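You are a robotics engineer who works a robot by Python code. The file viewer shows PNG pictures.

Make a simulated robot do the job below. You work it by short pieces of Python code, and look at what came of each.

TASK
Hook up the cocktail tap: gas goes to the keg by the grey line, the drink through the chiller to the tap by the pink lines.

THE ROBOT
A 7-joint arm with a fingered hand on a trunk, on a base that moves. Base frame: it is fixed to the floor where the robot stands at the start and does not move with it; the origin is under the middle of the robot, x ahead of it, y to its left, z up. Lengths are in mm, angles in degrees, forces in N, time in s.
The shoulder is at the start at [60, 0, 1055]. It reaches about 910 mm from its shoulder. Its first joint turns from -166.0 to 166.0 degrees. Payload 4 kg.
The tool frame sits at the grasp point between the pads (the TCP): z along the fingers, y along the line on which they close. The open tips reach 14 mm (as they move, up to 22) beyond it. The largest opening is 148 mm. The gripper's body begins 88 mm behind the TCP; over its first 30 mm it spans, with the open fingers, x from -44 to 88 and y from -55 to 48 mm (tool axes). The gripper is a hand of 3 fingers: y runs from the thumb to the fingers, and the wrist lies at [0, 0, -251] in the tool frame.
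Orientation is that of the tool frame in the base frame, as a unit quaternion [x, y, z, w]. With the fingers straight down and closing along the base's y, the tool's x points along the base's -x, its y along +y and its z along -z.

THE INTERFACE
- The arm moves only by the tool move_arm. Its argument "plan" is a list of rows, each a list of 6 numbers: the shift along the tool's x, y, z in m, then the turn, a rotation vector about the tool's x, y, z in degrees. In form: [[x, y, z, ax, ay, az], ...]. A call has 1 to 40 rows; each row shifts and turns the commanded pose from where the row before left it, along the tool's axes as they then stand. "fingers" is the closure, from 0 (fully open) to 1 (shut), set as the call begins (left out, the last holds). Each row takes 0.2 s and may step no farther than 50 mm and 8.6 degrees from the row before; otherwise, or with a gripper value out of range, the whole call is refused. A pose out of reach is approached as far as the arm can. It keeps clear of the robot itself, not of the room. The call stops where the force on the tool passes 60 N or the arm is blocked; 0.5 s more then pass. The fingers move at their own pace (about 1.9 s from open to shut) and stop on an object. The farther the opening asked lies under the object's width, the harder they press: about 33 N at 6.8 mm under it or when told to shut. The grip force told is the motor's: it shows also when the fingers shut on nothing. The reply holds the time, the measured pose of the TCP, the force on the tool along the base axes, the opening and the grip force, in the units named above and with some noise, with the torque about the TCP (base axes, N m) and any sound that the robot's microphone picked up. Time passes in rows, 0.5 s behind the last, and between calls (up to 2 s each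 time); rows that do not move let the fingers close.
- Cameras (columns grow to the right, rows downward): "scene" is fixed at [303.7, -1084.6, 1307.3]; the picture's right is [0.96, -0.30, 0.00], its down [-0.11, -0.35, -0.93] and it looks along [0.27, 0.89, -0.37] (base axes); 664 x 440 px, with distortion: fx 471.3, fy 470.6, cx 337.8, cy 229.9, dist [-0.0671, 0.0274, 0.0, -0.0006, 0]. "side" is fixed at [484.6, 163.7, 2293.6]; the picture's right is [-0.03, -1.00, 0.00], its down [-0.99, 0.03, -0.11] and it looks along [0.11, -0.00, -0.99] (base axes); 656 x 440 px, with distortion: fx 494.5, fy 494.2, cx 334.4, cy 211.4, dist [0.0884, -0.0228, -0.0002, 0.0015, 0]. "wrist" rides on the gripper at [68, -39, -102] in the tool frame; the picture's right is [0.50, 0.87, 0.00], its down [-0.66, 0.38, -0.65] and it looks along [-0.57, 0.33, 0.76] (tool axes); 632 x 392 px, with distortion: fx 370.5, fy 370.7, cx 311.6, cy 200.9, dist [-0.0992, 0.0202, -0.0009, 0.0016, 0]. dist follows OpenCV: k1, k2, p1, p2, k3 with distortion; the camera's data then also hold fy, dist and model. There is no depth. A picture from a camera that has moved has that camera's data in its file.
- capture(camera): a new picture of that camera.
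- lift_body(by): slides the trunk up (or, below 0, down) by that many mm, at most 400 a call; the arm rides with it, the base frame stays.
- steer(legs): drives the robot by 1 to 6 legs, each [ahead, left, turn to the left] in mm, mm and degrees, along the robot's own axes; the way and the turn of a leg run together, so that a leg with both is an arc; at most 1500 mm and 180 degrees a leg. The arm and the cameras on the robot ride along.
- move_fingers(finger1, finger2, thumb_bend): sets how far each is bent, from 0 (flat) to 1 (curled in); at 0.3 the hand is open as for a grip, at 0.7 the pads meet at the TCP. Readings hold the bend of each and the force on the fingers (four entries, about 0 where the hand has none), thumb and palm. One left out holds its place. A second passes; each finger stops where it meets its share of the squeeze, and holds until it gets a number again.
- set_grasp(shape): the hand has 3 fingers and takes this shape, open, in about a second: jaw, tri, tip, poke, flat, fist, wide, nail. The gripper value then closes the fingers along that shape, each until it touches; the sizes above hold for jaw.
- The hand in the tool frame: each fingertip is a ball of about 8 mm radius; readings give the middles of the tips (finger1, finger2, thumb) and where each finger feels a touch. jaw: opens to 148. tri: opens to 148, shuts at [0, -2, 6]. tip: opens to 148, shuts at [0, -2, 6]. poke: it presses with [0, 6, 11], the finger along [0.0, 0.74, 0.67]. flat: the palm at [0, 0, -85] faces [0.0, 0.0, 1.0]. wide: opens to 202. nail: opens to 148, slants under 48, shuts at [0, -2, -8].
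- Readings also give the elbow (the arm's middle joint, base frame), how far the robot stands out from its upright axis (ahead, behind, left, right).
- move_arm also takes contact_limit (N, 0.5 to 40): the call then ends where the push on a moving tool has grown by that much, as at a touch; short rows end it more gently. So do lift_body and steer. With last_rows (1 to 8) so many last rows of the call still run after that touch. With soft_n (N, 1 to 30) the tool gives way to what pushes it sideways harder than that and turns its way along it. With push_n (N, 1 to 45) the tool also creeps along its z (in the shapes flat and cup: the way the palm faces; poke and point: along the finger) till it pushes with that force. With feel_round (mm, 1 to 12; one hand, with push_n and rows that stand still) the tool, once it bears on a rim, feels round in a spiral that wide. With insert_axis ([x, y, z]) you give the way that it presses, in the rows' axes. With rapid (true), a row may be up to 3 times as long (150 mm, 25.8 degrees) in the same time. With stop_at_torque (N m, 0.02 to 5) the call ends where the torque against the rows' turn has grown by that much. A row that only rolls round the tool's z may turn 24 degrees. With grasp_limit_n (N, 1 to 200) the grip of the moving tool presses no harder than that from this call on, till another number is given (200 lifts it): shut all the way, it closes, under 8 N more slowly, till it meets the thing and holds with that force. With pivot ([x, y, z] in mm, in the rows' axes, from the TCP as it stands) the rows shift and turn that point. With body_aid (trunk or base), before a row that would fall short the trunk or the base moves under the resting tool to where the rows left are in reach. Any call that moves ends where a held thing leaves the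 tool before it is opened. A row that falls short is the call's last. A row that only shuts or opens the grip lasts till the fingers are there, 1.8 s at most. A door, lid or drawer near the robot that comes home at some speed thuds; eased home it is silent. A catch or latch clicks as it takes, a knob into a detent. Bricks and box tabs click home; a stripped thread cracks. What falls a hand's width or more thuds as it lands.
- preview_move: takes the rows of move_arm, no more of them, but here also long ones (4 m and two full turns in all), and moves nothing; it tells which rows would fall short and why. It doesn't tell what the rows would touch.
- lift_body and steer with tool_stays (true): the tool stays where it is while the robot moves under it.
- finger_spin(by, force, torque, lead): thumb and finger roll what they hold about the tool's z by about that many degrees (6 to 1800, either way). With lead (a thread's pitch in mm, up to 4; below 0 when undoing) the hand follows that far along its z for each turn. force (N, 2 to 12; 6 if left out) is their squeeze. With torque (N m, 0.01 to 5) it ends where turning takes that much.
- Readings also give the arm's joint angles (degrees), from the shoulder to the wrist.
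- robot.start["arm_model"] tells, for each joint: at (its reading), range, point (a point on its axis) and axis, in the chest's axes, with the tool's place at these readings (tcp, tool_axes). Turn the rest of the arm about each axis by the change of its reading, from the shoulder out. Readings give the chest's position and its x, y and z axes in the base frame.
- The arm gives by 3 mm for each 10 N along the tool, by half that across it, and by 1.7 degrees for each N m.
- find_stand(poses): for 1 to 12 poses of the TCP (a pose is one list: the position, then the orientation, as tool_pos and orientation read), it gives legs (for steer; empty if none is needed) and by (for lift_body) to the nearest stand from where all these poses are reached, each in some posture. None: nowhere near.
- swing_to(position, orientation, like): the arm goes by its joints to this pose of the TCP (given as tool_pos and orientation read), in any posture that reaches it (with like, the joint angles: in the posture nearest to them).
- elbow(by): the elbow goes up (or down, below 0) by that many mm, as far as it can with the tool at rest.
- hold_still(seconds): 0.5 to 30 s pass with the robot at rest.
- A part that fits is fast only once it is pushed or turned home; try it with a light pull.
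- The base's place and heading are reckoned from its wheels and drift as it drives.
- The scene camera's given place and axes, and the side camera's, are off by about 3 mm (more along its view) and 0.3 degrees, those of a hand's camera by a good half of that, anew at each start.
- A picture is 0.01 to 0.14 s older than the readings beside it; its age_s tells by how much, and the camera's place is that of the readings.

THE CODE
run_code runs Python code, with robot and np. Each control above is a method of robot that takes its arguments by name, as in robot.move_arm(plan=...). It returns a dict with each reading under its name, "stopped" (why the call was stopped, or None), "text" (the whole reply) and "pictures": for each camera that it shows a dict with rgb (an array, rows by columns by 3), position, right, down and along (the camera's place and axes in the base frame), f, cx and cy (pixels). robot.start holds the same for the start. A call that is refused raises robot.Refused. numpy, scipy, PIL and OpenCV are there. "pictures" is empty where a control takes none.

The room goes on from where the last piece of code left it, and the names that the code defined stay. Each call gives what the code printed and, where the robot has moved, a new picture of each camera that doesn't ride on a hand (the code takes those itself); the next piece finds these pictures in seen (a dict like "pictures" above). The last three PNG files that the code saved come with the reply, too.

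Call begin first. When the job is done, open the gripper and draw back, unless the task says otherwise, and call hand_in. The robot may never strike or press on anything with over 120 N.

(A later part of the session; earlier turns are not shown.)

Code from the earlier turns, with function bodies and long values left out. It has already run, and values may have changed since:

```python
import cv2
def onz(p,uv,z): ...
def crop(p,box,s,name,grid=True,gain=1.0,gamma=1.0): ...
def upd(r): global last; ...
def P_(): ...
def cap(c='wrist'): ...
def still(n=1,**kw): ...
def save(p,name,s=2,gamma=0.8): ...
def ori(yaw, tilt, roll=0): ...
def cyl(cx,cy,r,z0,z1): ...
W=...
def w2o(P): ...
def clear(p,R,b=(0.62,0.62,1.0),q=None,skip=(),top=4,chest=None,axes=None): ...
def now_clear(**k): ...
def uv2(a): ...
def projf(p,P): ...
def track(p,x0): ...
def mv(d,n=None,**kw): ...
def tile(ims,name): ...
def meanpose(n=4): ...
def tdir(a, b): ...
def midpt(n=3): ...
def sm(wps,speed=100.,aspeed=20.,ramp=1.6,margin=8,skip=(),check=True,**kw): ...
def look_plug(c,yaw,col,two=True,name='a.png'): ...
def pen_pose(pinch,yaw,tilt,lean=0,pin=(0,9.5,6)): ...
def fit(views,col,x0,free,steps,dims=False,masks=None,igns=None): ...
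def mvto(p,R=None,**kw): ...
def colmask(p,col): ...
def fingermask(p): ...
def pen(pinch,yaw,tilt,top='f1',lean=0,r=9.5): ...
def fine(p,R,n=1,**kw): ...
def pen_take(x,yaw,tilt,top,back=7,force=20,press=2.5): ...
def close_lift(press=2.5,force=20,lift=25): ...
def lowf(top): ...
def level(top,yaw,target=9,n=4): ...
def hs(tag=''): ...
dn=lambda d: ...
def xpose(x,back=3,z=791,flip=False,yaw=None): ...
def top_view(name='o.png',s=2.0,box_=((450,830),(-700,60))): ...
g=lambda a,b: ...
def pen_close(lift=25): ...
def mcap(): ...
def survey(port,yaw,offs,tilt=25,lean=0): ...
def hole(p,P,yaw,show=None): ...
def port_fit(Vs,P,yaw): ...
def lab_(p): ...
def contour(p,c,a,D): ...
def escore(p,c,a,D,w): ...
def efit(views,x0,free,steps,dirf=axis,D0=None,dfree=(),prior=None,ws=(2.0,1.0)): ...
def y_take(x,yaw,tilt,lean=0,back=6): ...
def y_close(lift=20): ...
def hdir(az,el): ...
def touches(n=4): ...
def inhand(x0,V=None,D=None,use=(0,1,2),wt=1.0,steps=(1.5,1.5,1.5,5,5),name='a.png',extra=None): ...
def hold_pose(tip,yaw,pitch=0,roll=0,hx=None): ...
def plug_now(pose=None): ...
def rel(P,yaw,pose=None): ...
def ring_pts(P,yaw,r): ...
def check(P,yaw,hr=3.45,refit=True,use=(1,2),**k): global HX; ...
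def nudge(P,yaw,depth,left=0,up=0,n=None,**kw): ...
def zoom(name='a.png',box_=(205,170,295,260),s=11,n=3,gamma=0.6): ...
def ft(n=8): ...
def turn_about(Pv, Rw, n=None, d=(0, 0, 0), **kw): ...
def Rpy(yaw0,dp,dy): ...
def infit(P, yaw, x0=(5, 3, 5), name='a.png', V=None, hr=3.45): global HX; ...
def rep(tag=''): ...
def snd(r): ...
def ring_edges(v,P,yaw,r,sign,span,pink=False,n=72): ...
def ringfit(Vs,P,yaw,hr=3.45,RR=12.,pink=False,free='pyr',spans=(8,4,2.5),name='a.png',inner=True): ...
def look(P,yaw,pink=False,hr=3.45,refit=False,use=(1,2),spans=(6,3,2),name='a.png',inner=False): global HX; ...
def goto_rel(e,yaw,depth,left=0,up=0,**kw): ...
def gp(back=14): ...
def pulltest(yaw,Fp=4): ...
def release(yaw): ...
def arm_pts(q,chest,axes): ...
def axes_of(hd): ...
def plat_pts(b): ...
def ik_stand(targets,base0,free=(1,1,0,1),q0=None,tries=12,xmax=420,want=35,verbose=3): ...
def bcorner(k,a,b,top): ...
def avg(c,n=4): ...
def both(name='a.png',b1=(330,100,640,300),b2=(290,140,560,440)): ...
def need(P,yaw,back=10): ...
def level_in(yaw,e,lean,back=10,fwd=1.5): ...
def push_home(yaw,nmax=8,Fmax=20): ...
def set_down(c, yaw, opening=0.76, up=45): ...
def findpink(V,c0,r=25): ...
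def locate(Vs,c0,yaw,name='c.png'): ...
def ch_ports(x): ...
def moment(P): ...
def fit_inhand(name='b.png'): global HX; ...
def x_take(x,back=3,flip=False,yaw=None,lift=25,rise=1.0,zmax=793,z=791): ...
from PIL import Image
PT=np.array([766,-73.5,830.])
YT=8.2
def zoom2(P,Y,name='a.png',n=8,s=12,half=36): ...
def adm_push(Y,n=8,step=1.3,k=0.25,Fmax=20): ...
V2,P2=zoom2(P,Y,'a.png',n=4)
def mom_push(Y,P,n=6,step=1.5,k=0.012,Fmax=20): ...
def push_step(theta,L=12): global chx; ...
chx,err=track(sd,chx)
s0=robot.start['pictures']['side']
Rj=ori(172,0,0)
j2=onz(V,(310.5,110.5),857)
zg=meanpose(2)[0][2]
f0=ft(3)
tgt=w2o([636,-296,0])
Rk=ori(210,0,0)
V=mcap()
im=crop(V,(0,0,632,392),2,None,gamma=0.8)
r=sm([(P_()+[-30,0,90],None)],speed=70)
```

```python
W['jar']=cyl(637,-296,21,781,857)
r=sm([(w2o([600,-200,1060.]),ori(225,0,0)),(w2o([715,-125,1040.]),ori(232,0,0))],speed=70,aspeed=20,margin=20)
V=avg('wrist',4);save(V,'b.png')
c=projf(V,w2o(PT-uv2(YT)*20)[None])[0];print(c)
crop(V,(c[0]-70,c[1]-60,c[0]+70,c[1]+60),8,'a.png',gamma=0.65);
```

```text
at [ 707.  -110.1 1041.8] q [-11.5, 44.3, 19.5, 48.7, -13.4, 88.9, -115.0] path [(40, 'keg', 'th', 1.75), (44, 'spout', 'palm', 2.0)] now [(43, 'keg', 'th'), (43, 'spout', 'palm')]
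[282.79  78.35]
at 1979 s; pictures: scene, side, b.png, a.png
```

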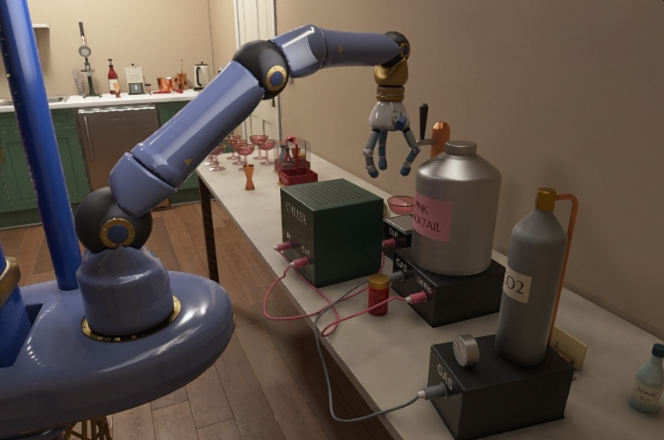

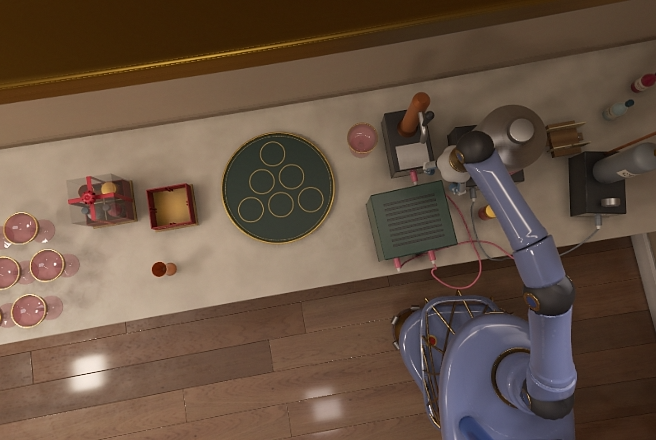

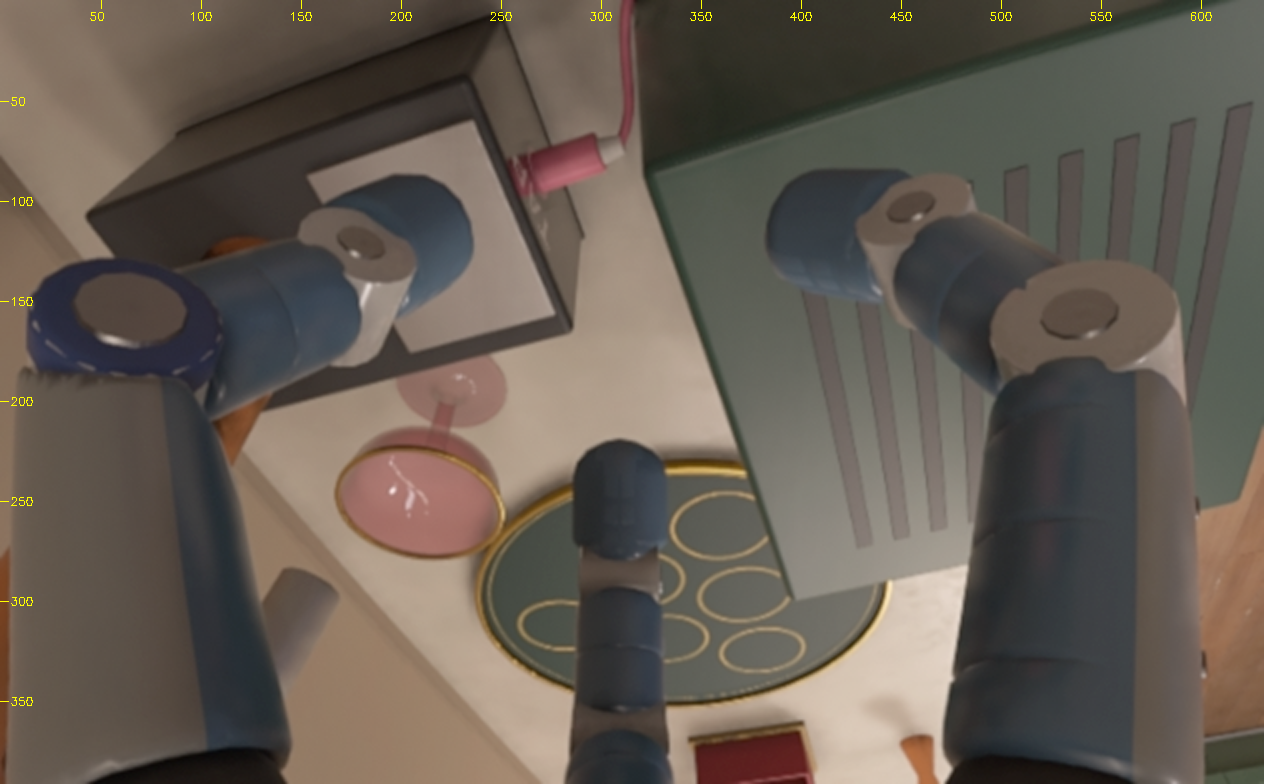

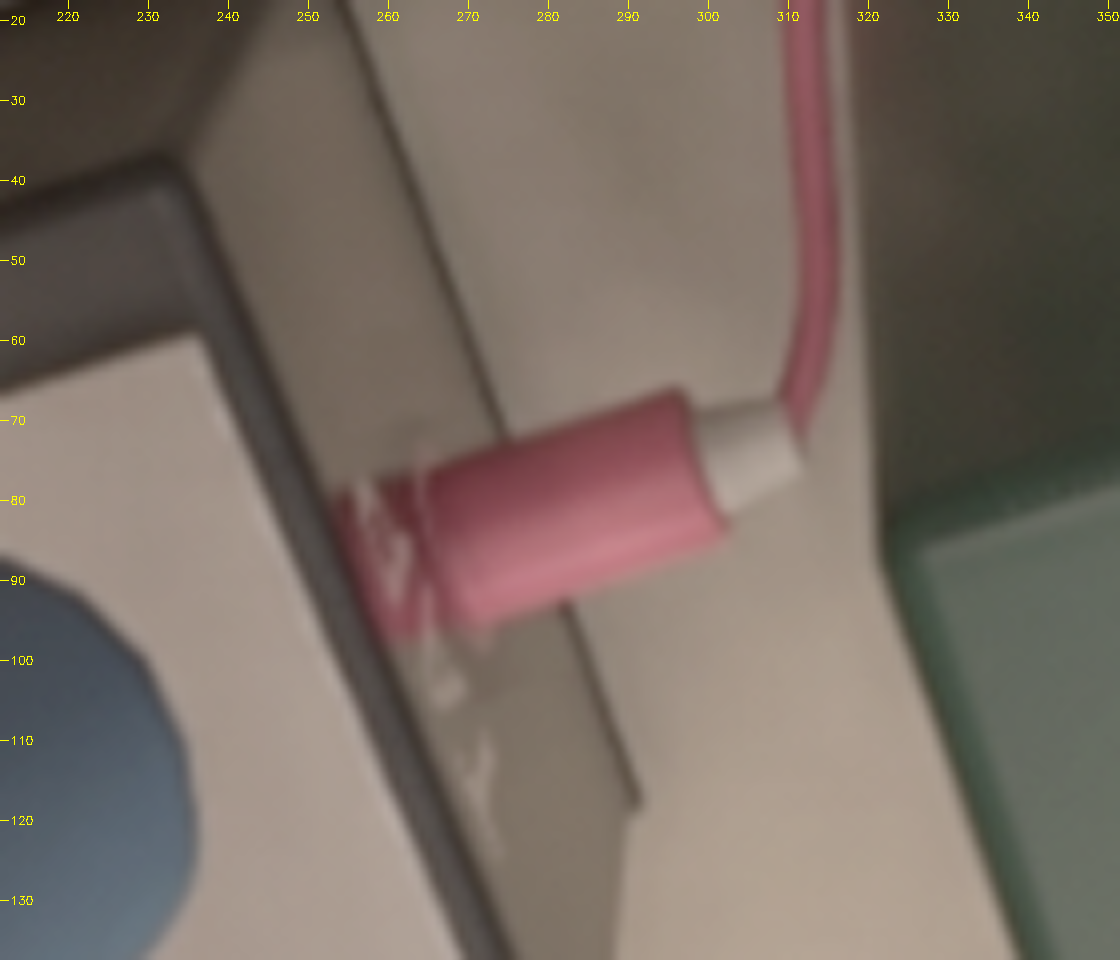

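```python
r=sm([(w2o([600,-140,1070.]),ori(215,0,0)),(w2o([440,-110,1060.]),ori(190,0,0)),(w2o([435,-105,960.]),ori(190,0,0))],speed=80,aspeed=20,margin=20)
V1=avg('wrist',3);save(V1,'a.png')
r=sm([(w2o([440,-200,1040.]),ori(190,0,0)),(w2o([530,-600,1020.]),ori(160,0,0)),(w2o([560,-605,920.]),ori(160,0,0))],speed=100,aspeed=20,margin=15)
V2=avg('wrist',3);save(V2,'b.png')
```

```text
at [426.8 -88.9 957.5] q [-17.9, 6.2, 23.6, 122.2, -3.3, 51.9, -55.5] path [(40, 'chiller', 'f2', 3.0), (47, 'keg', 'th', 0.12)] now [(39, 'chiller', 'f2'), (112, 'plugO', 'f2tip')]
Traceback (most recent call last):
  File "code241", line 3, in <module>
    r=sm([(w2o([440,-200,1040.]),ori(190,0,0)),(w2o([530,-600,1020.]),ori(160,0,0)),(w2o([560,-605,920.]),ori(160,0,0))],speed=100,aspeed=20,margin=15)
  File "code41", line 15, in sm
    if c[0][0]<margin: raise RuntimeError(f'clearance {c}')
                       ^^^^^^^^^^^^^^^^^^^^^^^^^^^^^^^^^^^^
RuntimeError: clearance [(12, 'gauge', 'f2', 3.0), (37, 'co2base', 'f2tip', 3.0), (44, 'chiller', 'f2', 0.12)]
at 1986 s; pictures: scene, side, a.png
```

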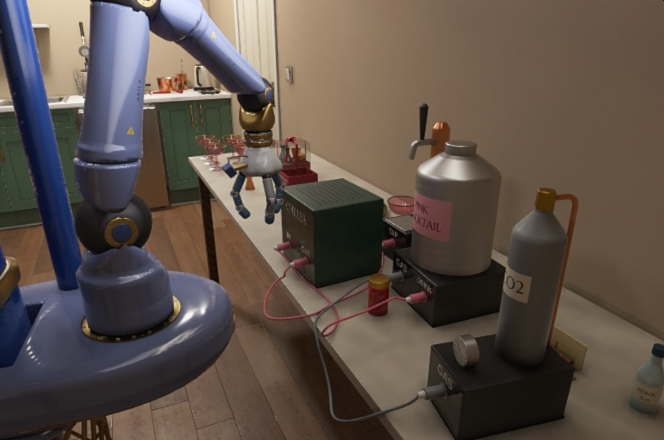

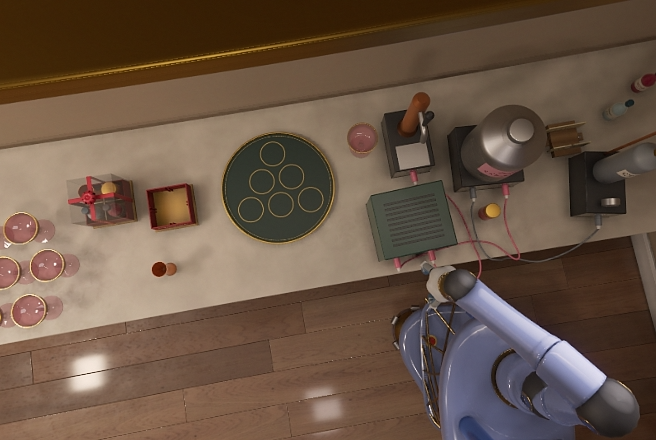

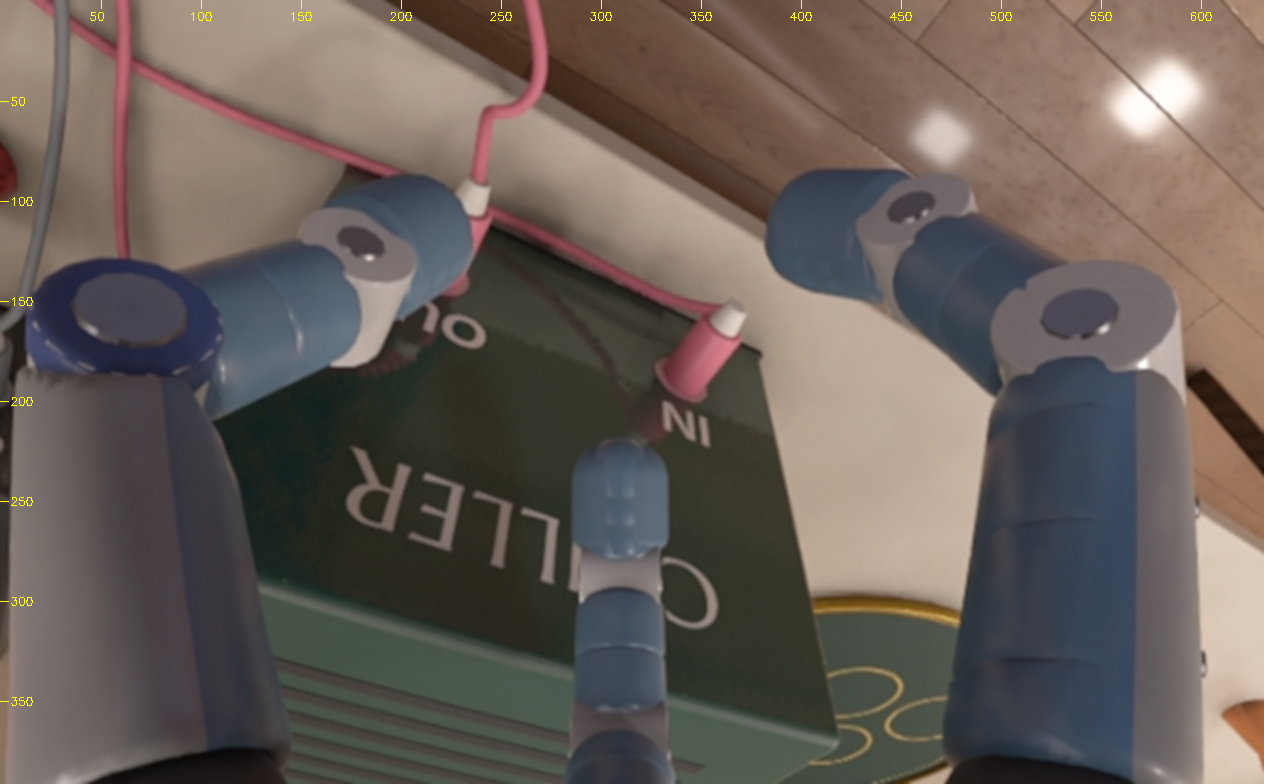

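```python
r=sm([(w2o([455,-150,950.]),ori(190,0,0))],speed=60,aspeed=20,margin=20)
V1=avg('wrist',3);a=crop(V1,(220,20,420,200),4,None,gamma=0.7)
r=sm([(w2o([450,-220,1040.]),ori(190,0,0)),(w2o([520,-600,1020.]),ori(160,0,0)),(w2o([535,-610,945.]),ori(160,0,0))],speed=100,aspeed=20,margin=20)
V2=avg('wrist',3);b=crop(V2,(220,20,420,200),4,None,gamma=0.7);tile([a,b],'a.png');save(V2,'b.png')
```

```text
at [ 445.5 -134.2  950.7] q [-12.8, 4.7, 20.2, 125.3, -2.2, 50.0, -64.5] path [(26, 'chiller', 'f2', 1.0), (97, 'plugO', 'f2tip', 1.0)] now [(27, 'chiller', 'f2'), (98, 'plugO', 'f2tip')]
at [ 523.3 -597.6  944.1] q [25.2, 23.7, -17.2, 100.3, 7.8, 57.3, -113.7] path [(33, 'chiller', 'f2', 0.12), (46, 'gauge', 'f2tip', 3.0)] now [(48, 'gauge', 'f2tip'), (72, 'co2base', 'f2tip')]
at 1996 s; pictures: scene, side, a.png, b.png
```

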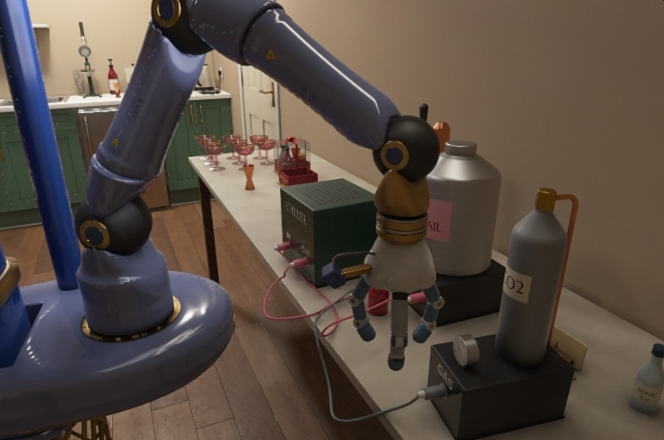

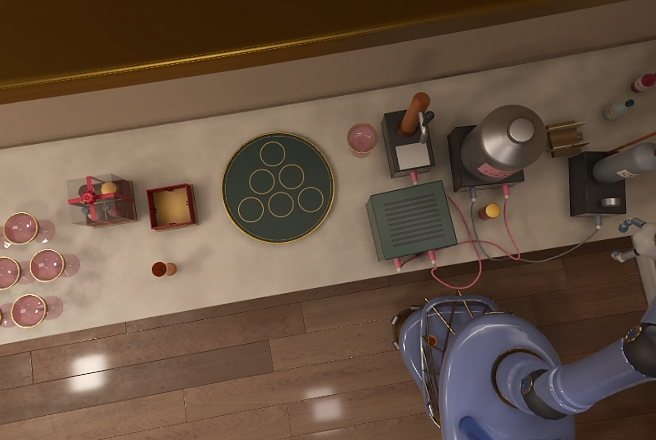

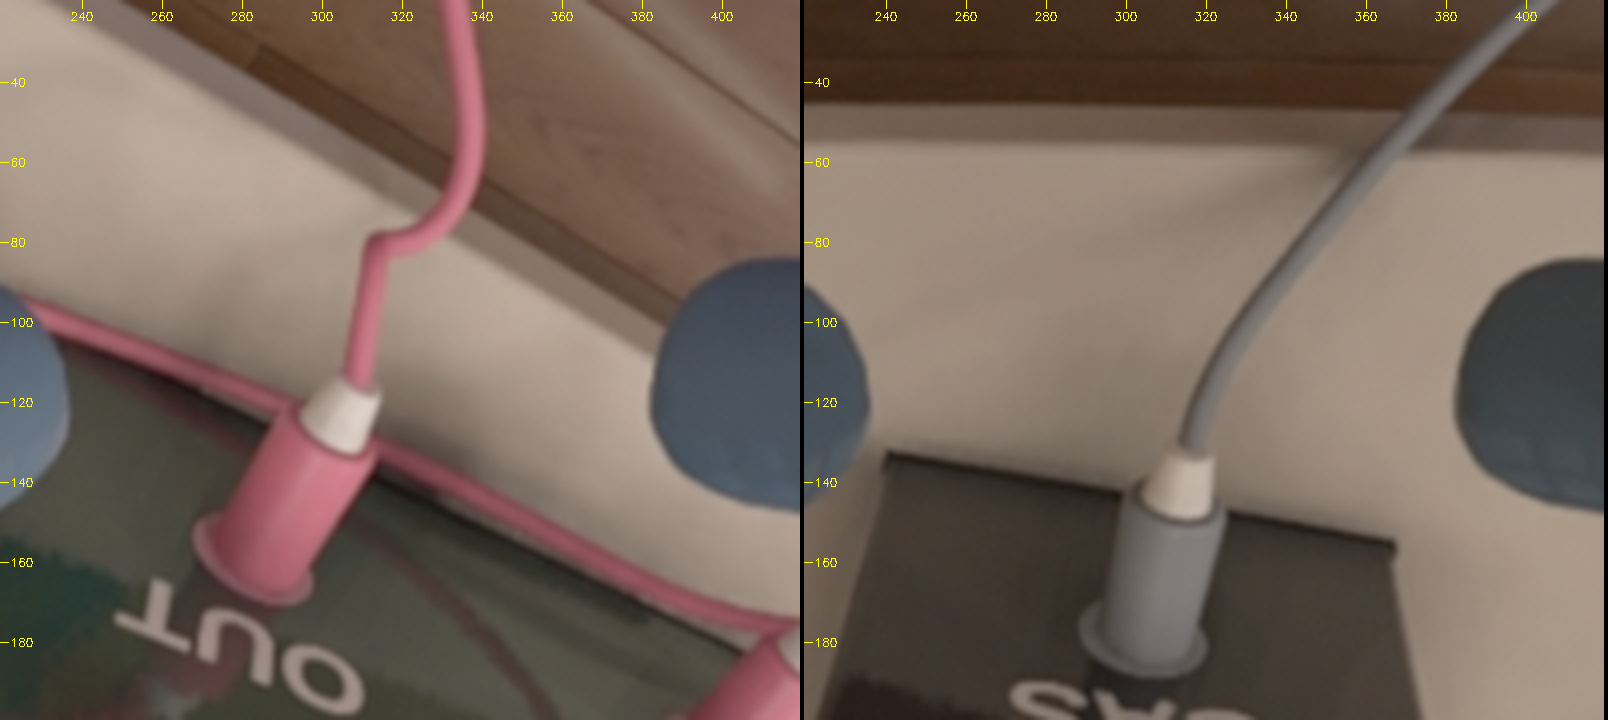

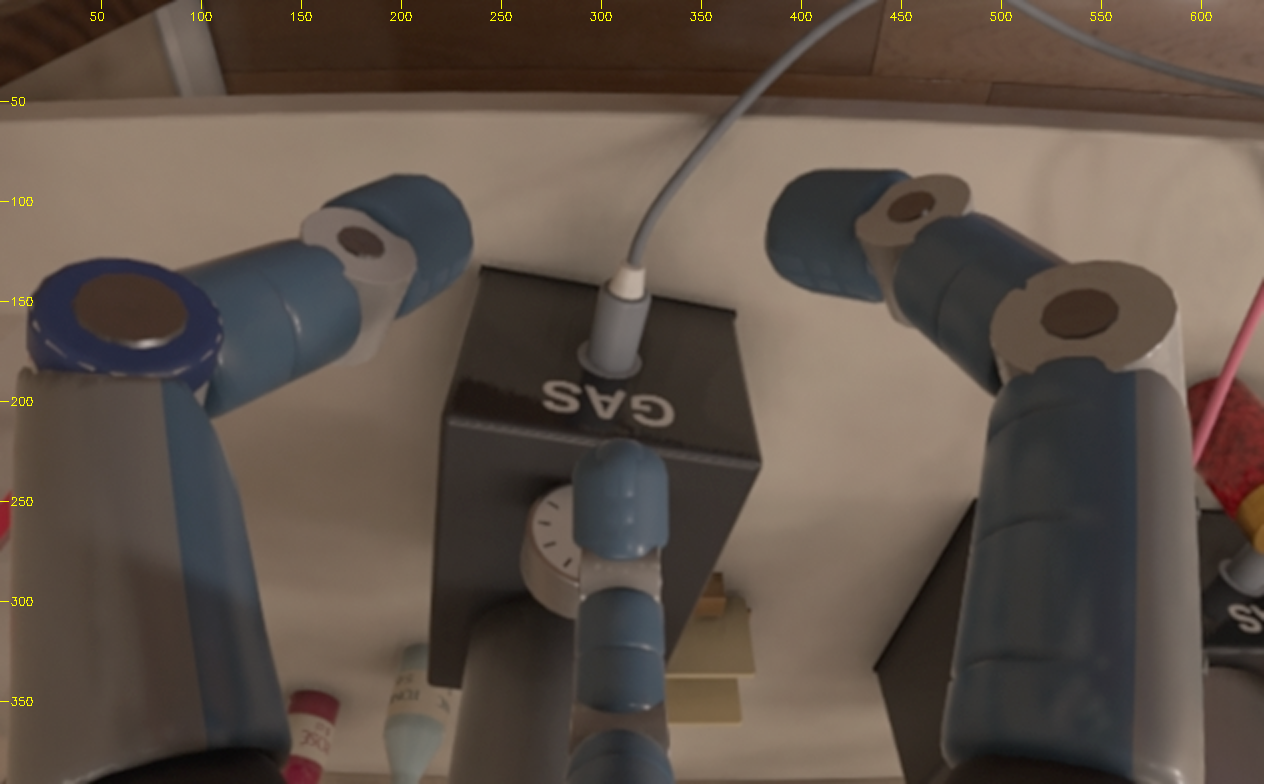

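```python
r=sm([(P_()+[-30,20,120],None),(np.array([500,-330,1120.]),ori(120,0,0))],speed=100,aspeed=25,margin=20)
r=upd(robot.steer(legs=[[-230,0,0]]));print(r['stopped'],r['robot x, y, heading'],P_())
still(10,fingers=0.0,grasp_limit_n=200)
r=upd(robot.hold_still(seconds=5));print(r['text'])
sd=avg('side',4);sc=avg('scene',4)
chx,err=track(sd,chx);print('chiller',chx,np.linalg.norm(chx[:2]-[625,-71]))
def lid(p,c):
    im=p['rgb'].astype(float);x0,y0=c;s=im[y0-16:y0+16,x0-16:x0+16];m=(s[...,1]>1.6*s[...,2])&(s[...,1]>0.62*s[...,0])
    yy,xx=np.nonzero(m);return onz(p,(xx.mean()+x0-16,yy.mean()+y0-16),857),m.sum()
a=lid(s0,(487,206));b=lid(sd,(492,211));print('jar',a,b,np.linalg.norm(a[0]-b[0]))
bl=(s0['rgb'].astype(float)*0.5+sd['rgb']*0.5).astype(np.uint8)
crop(bl,(0,30,656,360),2.4,'b.png',gamma=0.7)
tile([crop(robot.start['pictures']['scene'],(180,90,664,440),1.8,None,gamma=0.75),crop(sc,(180,90,664,440),1.8,None,gamma=0.75)],'a.png')
crop(sd,(340,80,656,310),4,'c.png',gamma=0.7);
```

```text
at [ 499.6 -328.8 1122.1] q [2.7, -4.4, -0.4, 103.1, 0.0, 81.2, -32.0] path [(56, 'gauge', 'f2tip', 0.12), (86, 'co2base', 'f2tip', 0.12)] now [(185, 'keg', 'f2'), (193, 'keg2', 'f2')]
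None [-126.8, -324.4, 1.5] [ 267.3 -334.8 1121.8]
clock: 2011.7
tool_pos: [269.4, -334.6, 1121.8]
orientation: [0.499, 0.867, 0.0, 0.0]
force: [0.8, 0.5, -0.2]
mean force: [-0.01, 0.03, 0.02]
ft_torque: [-0.01, 0.03, 0.02]
opening: 147.5
gripper_force: 0.2
shape: jaw
bend: [0.3, 0.3, 0.3]
finger forces: [0.1, 0.0, 0.0, 0.0, 0.0, 0.1]
fingertips: [[70.4, 41.8, 6.1], [-70.6, 40.8, 5.5], [0.3, -83.6, 6.4]]
joint angles: [2.7, -4.4, -0.4, 103.2, 0.1, 81.2, -32.0]
elbow: [-58.1, -325.0, 1387.2]
trunk travel left (down, up): [-482.0, 108.0]
robot x, y, heading: [-126.3, -324.4, 1.5]
stands out: [477.0, 353.0, 333.0, 314.0]
chest position: [-127.4, -324.9, 1046.8]
chest axes: [[0.9998, 0.0209, 0.0], [-0.0209, 0.9998, -0.0001], [0.0, 0.0001, 1.0]]
chiller [607.   -48.12  10.71] 29.114825149319326
jar (array([ 650.64, -284.72,  857.  ]), np.int64(191)) (array([ 638.88, -299.34,  857.  ]), np.int64(188)) 18.76421906112868
at 2012 s; pictures: scene, side, b.png, a.png, c.png
```

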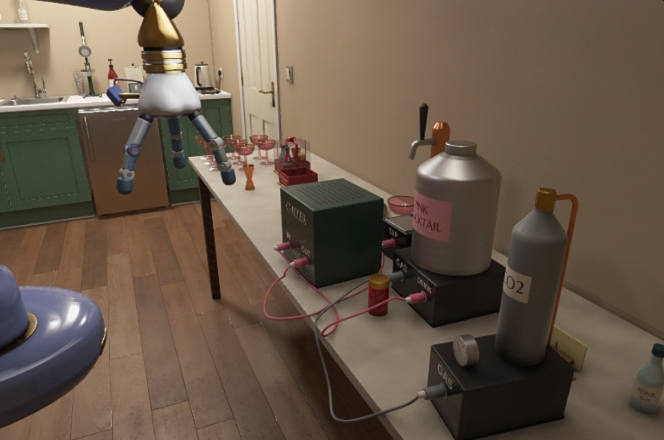

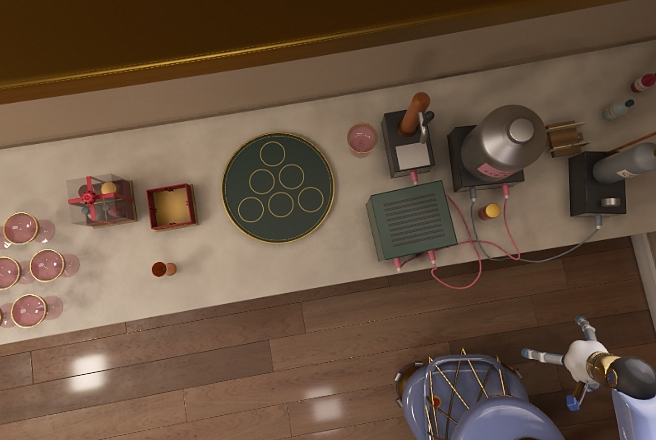

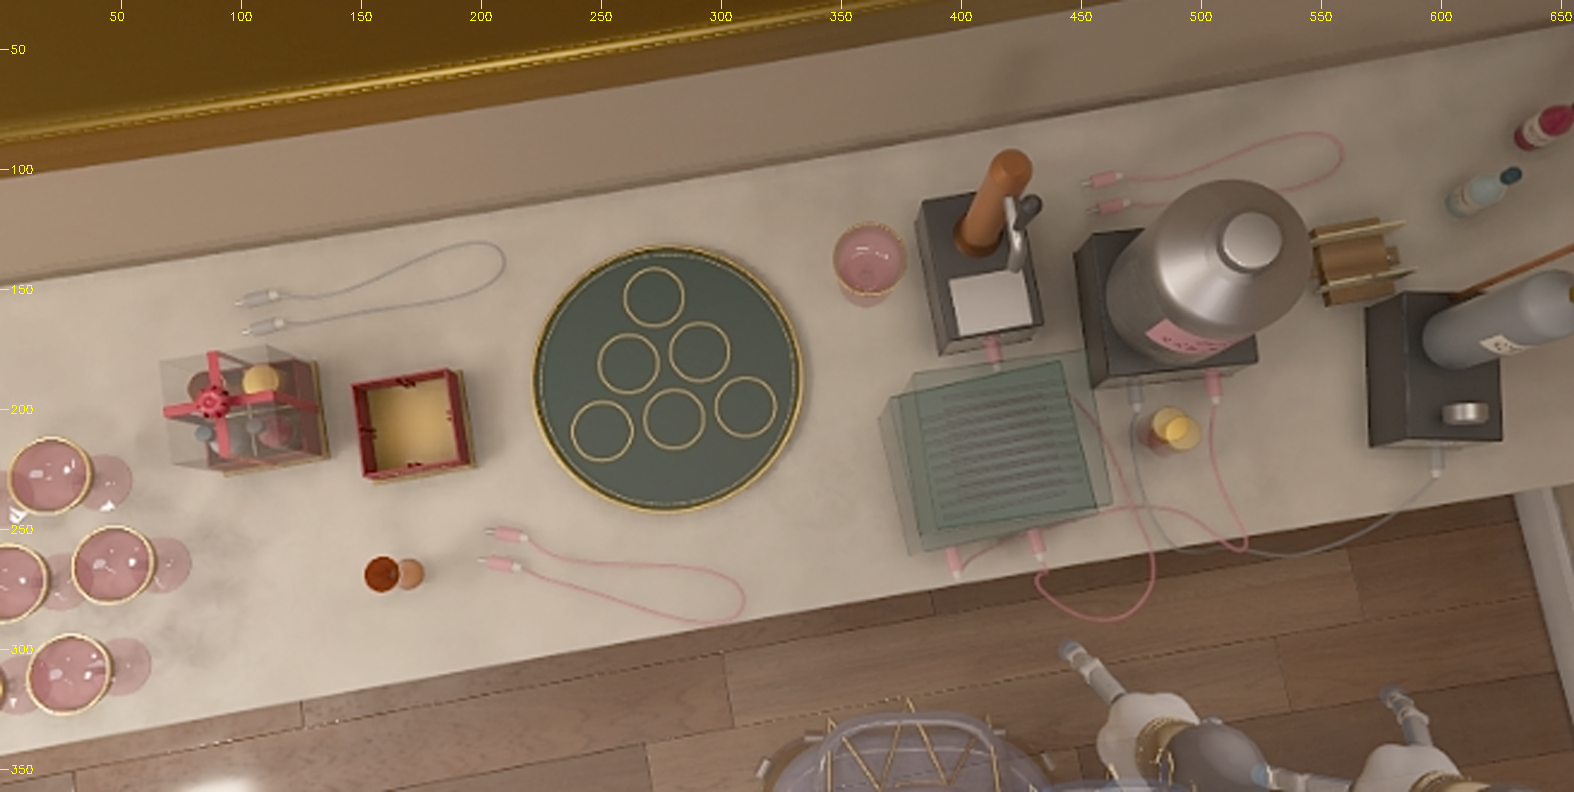

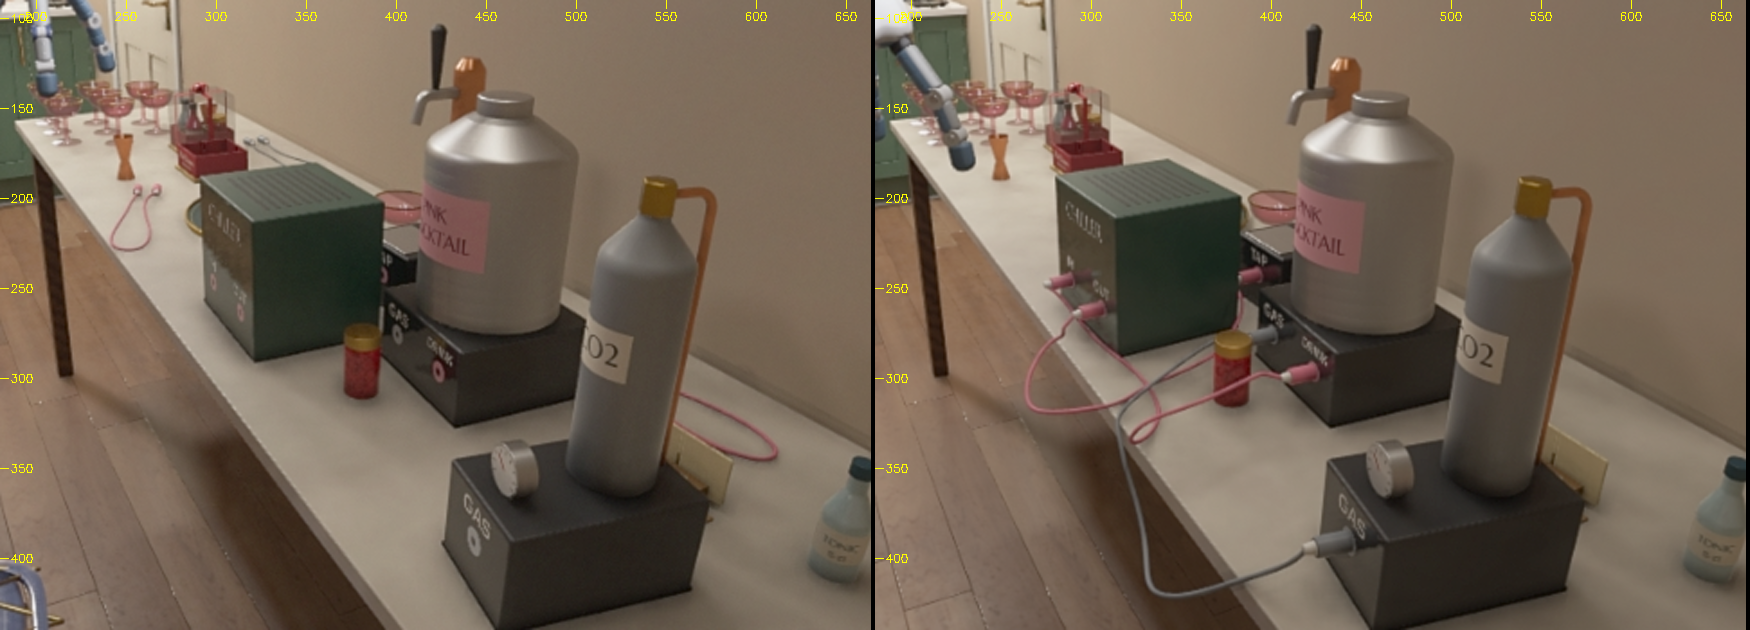

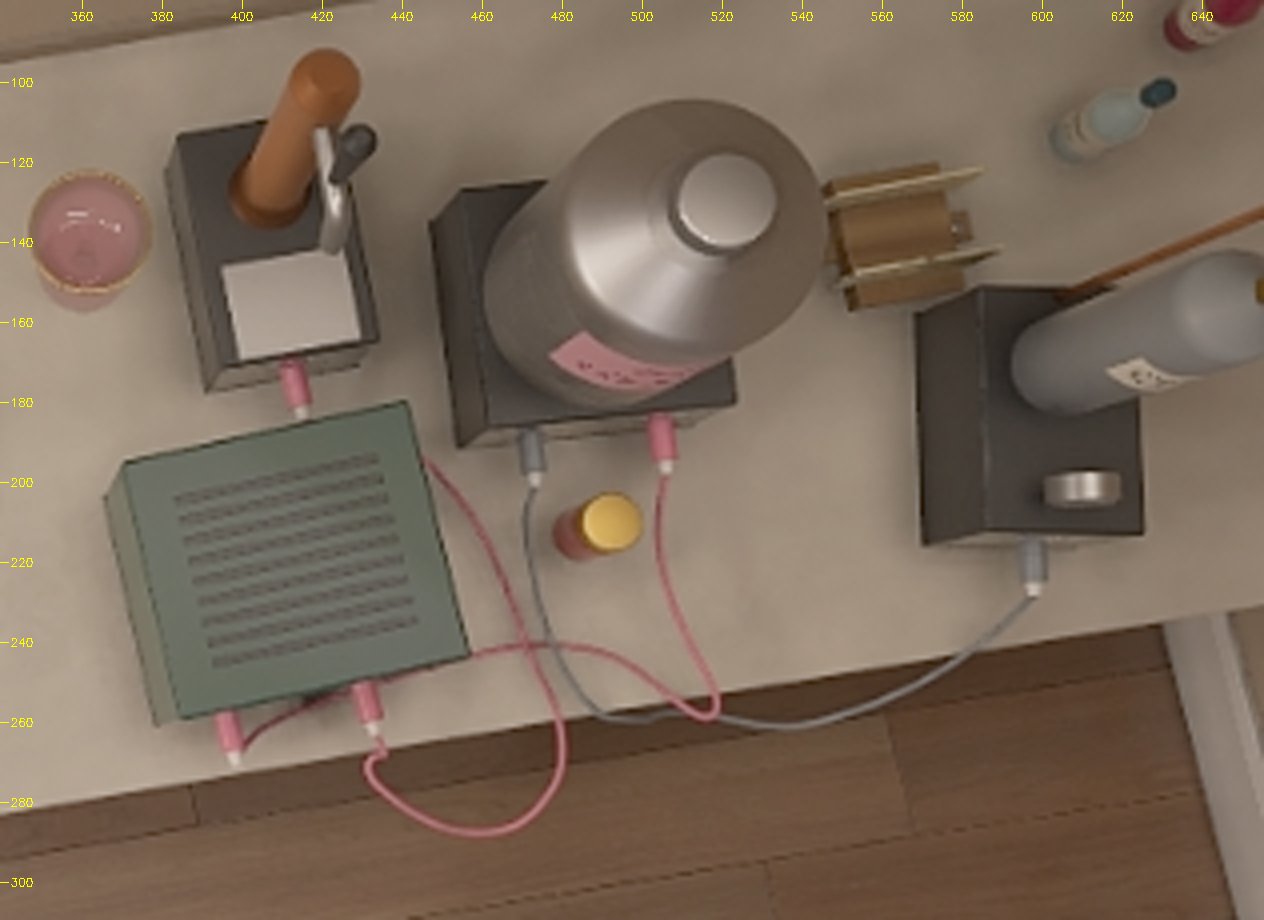

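Request:
hand_in()

```text
Handed in.
```

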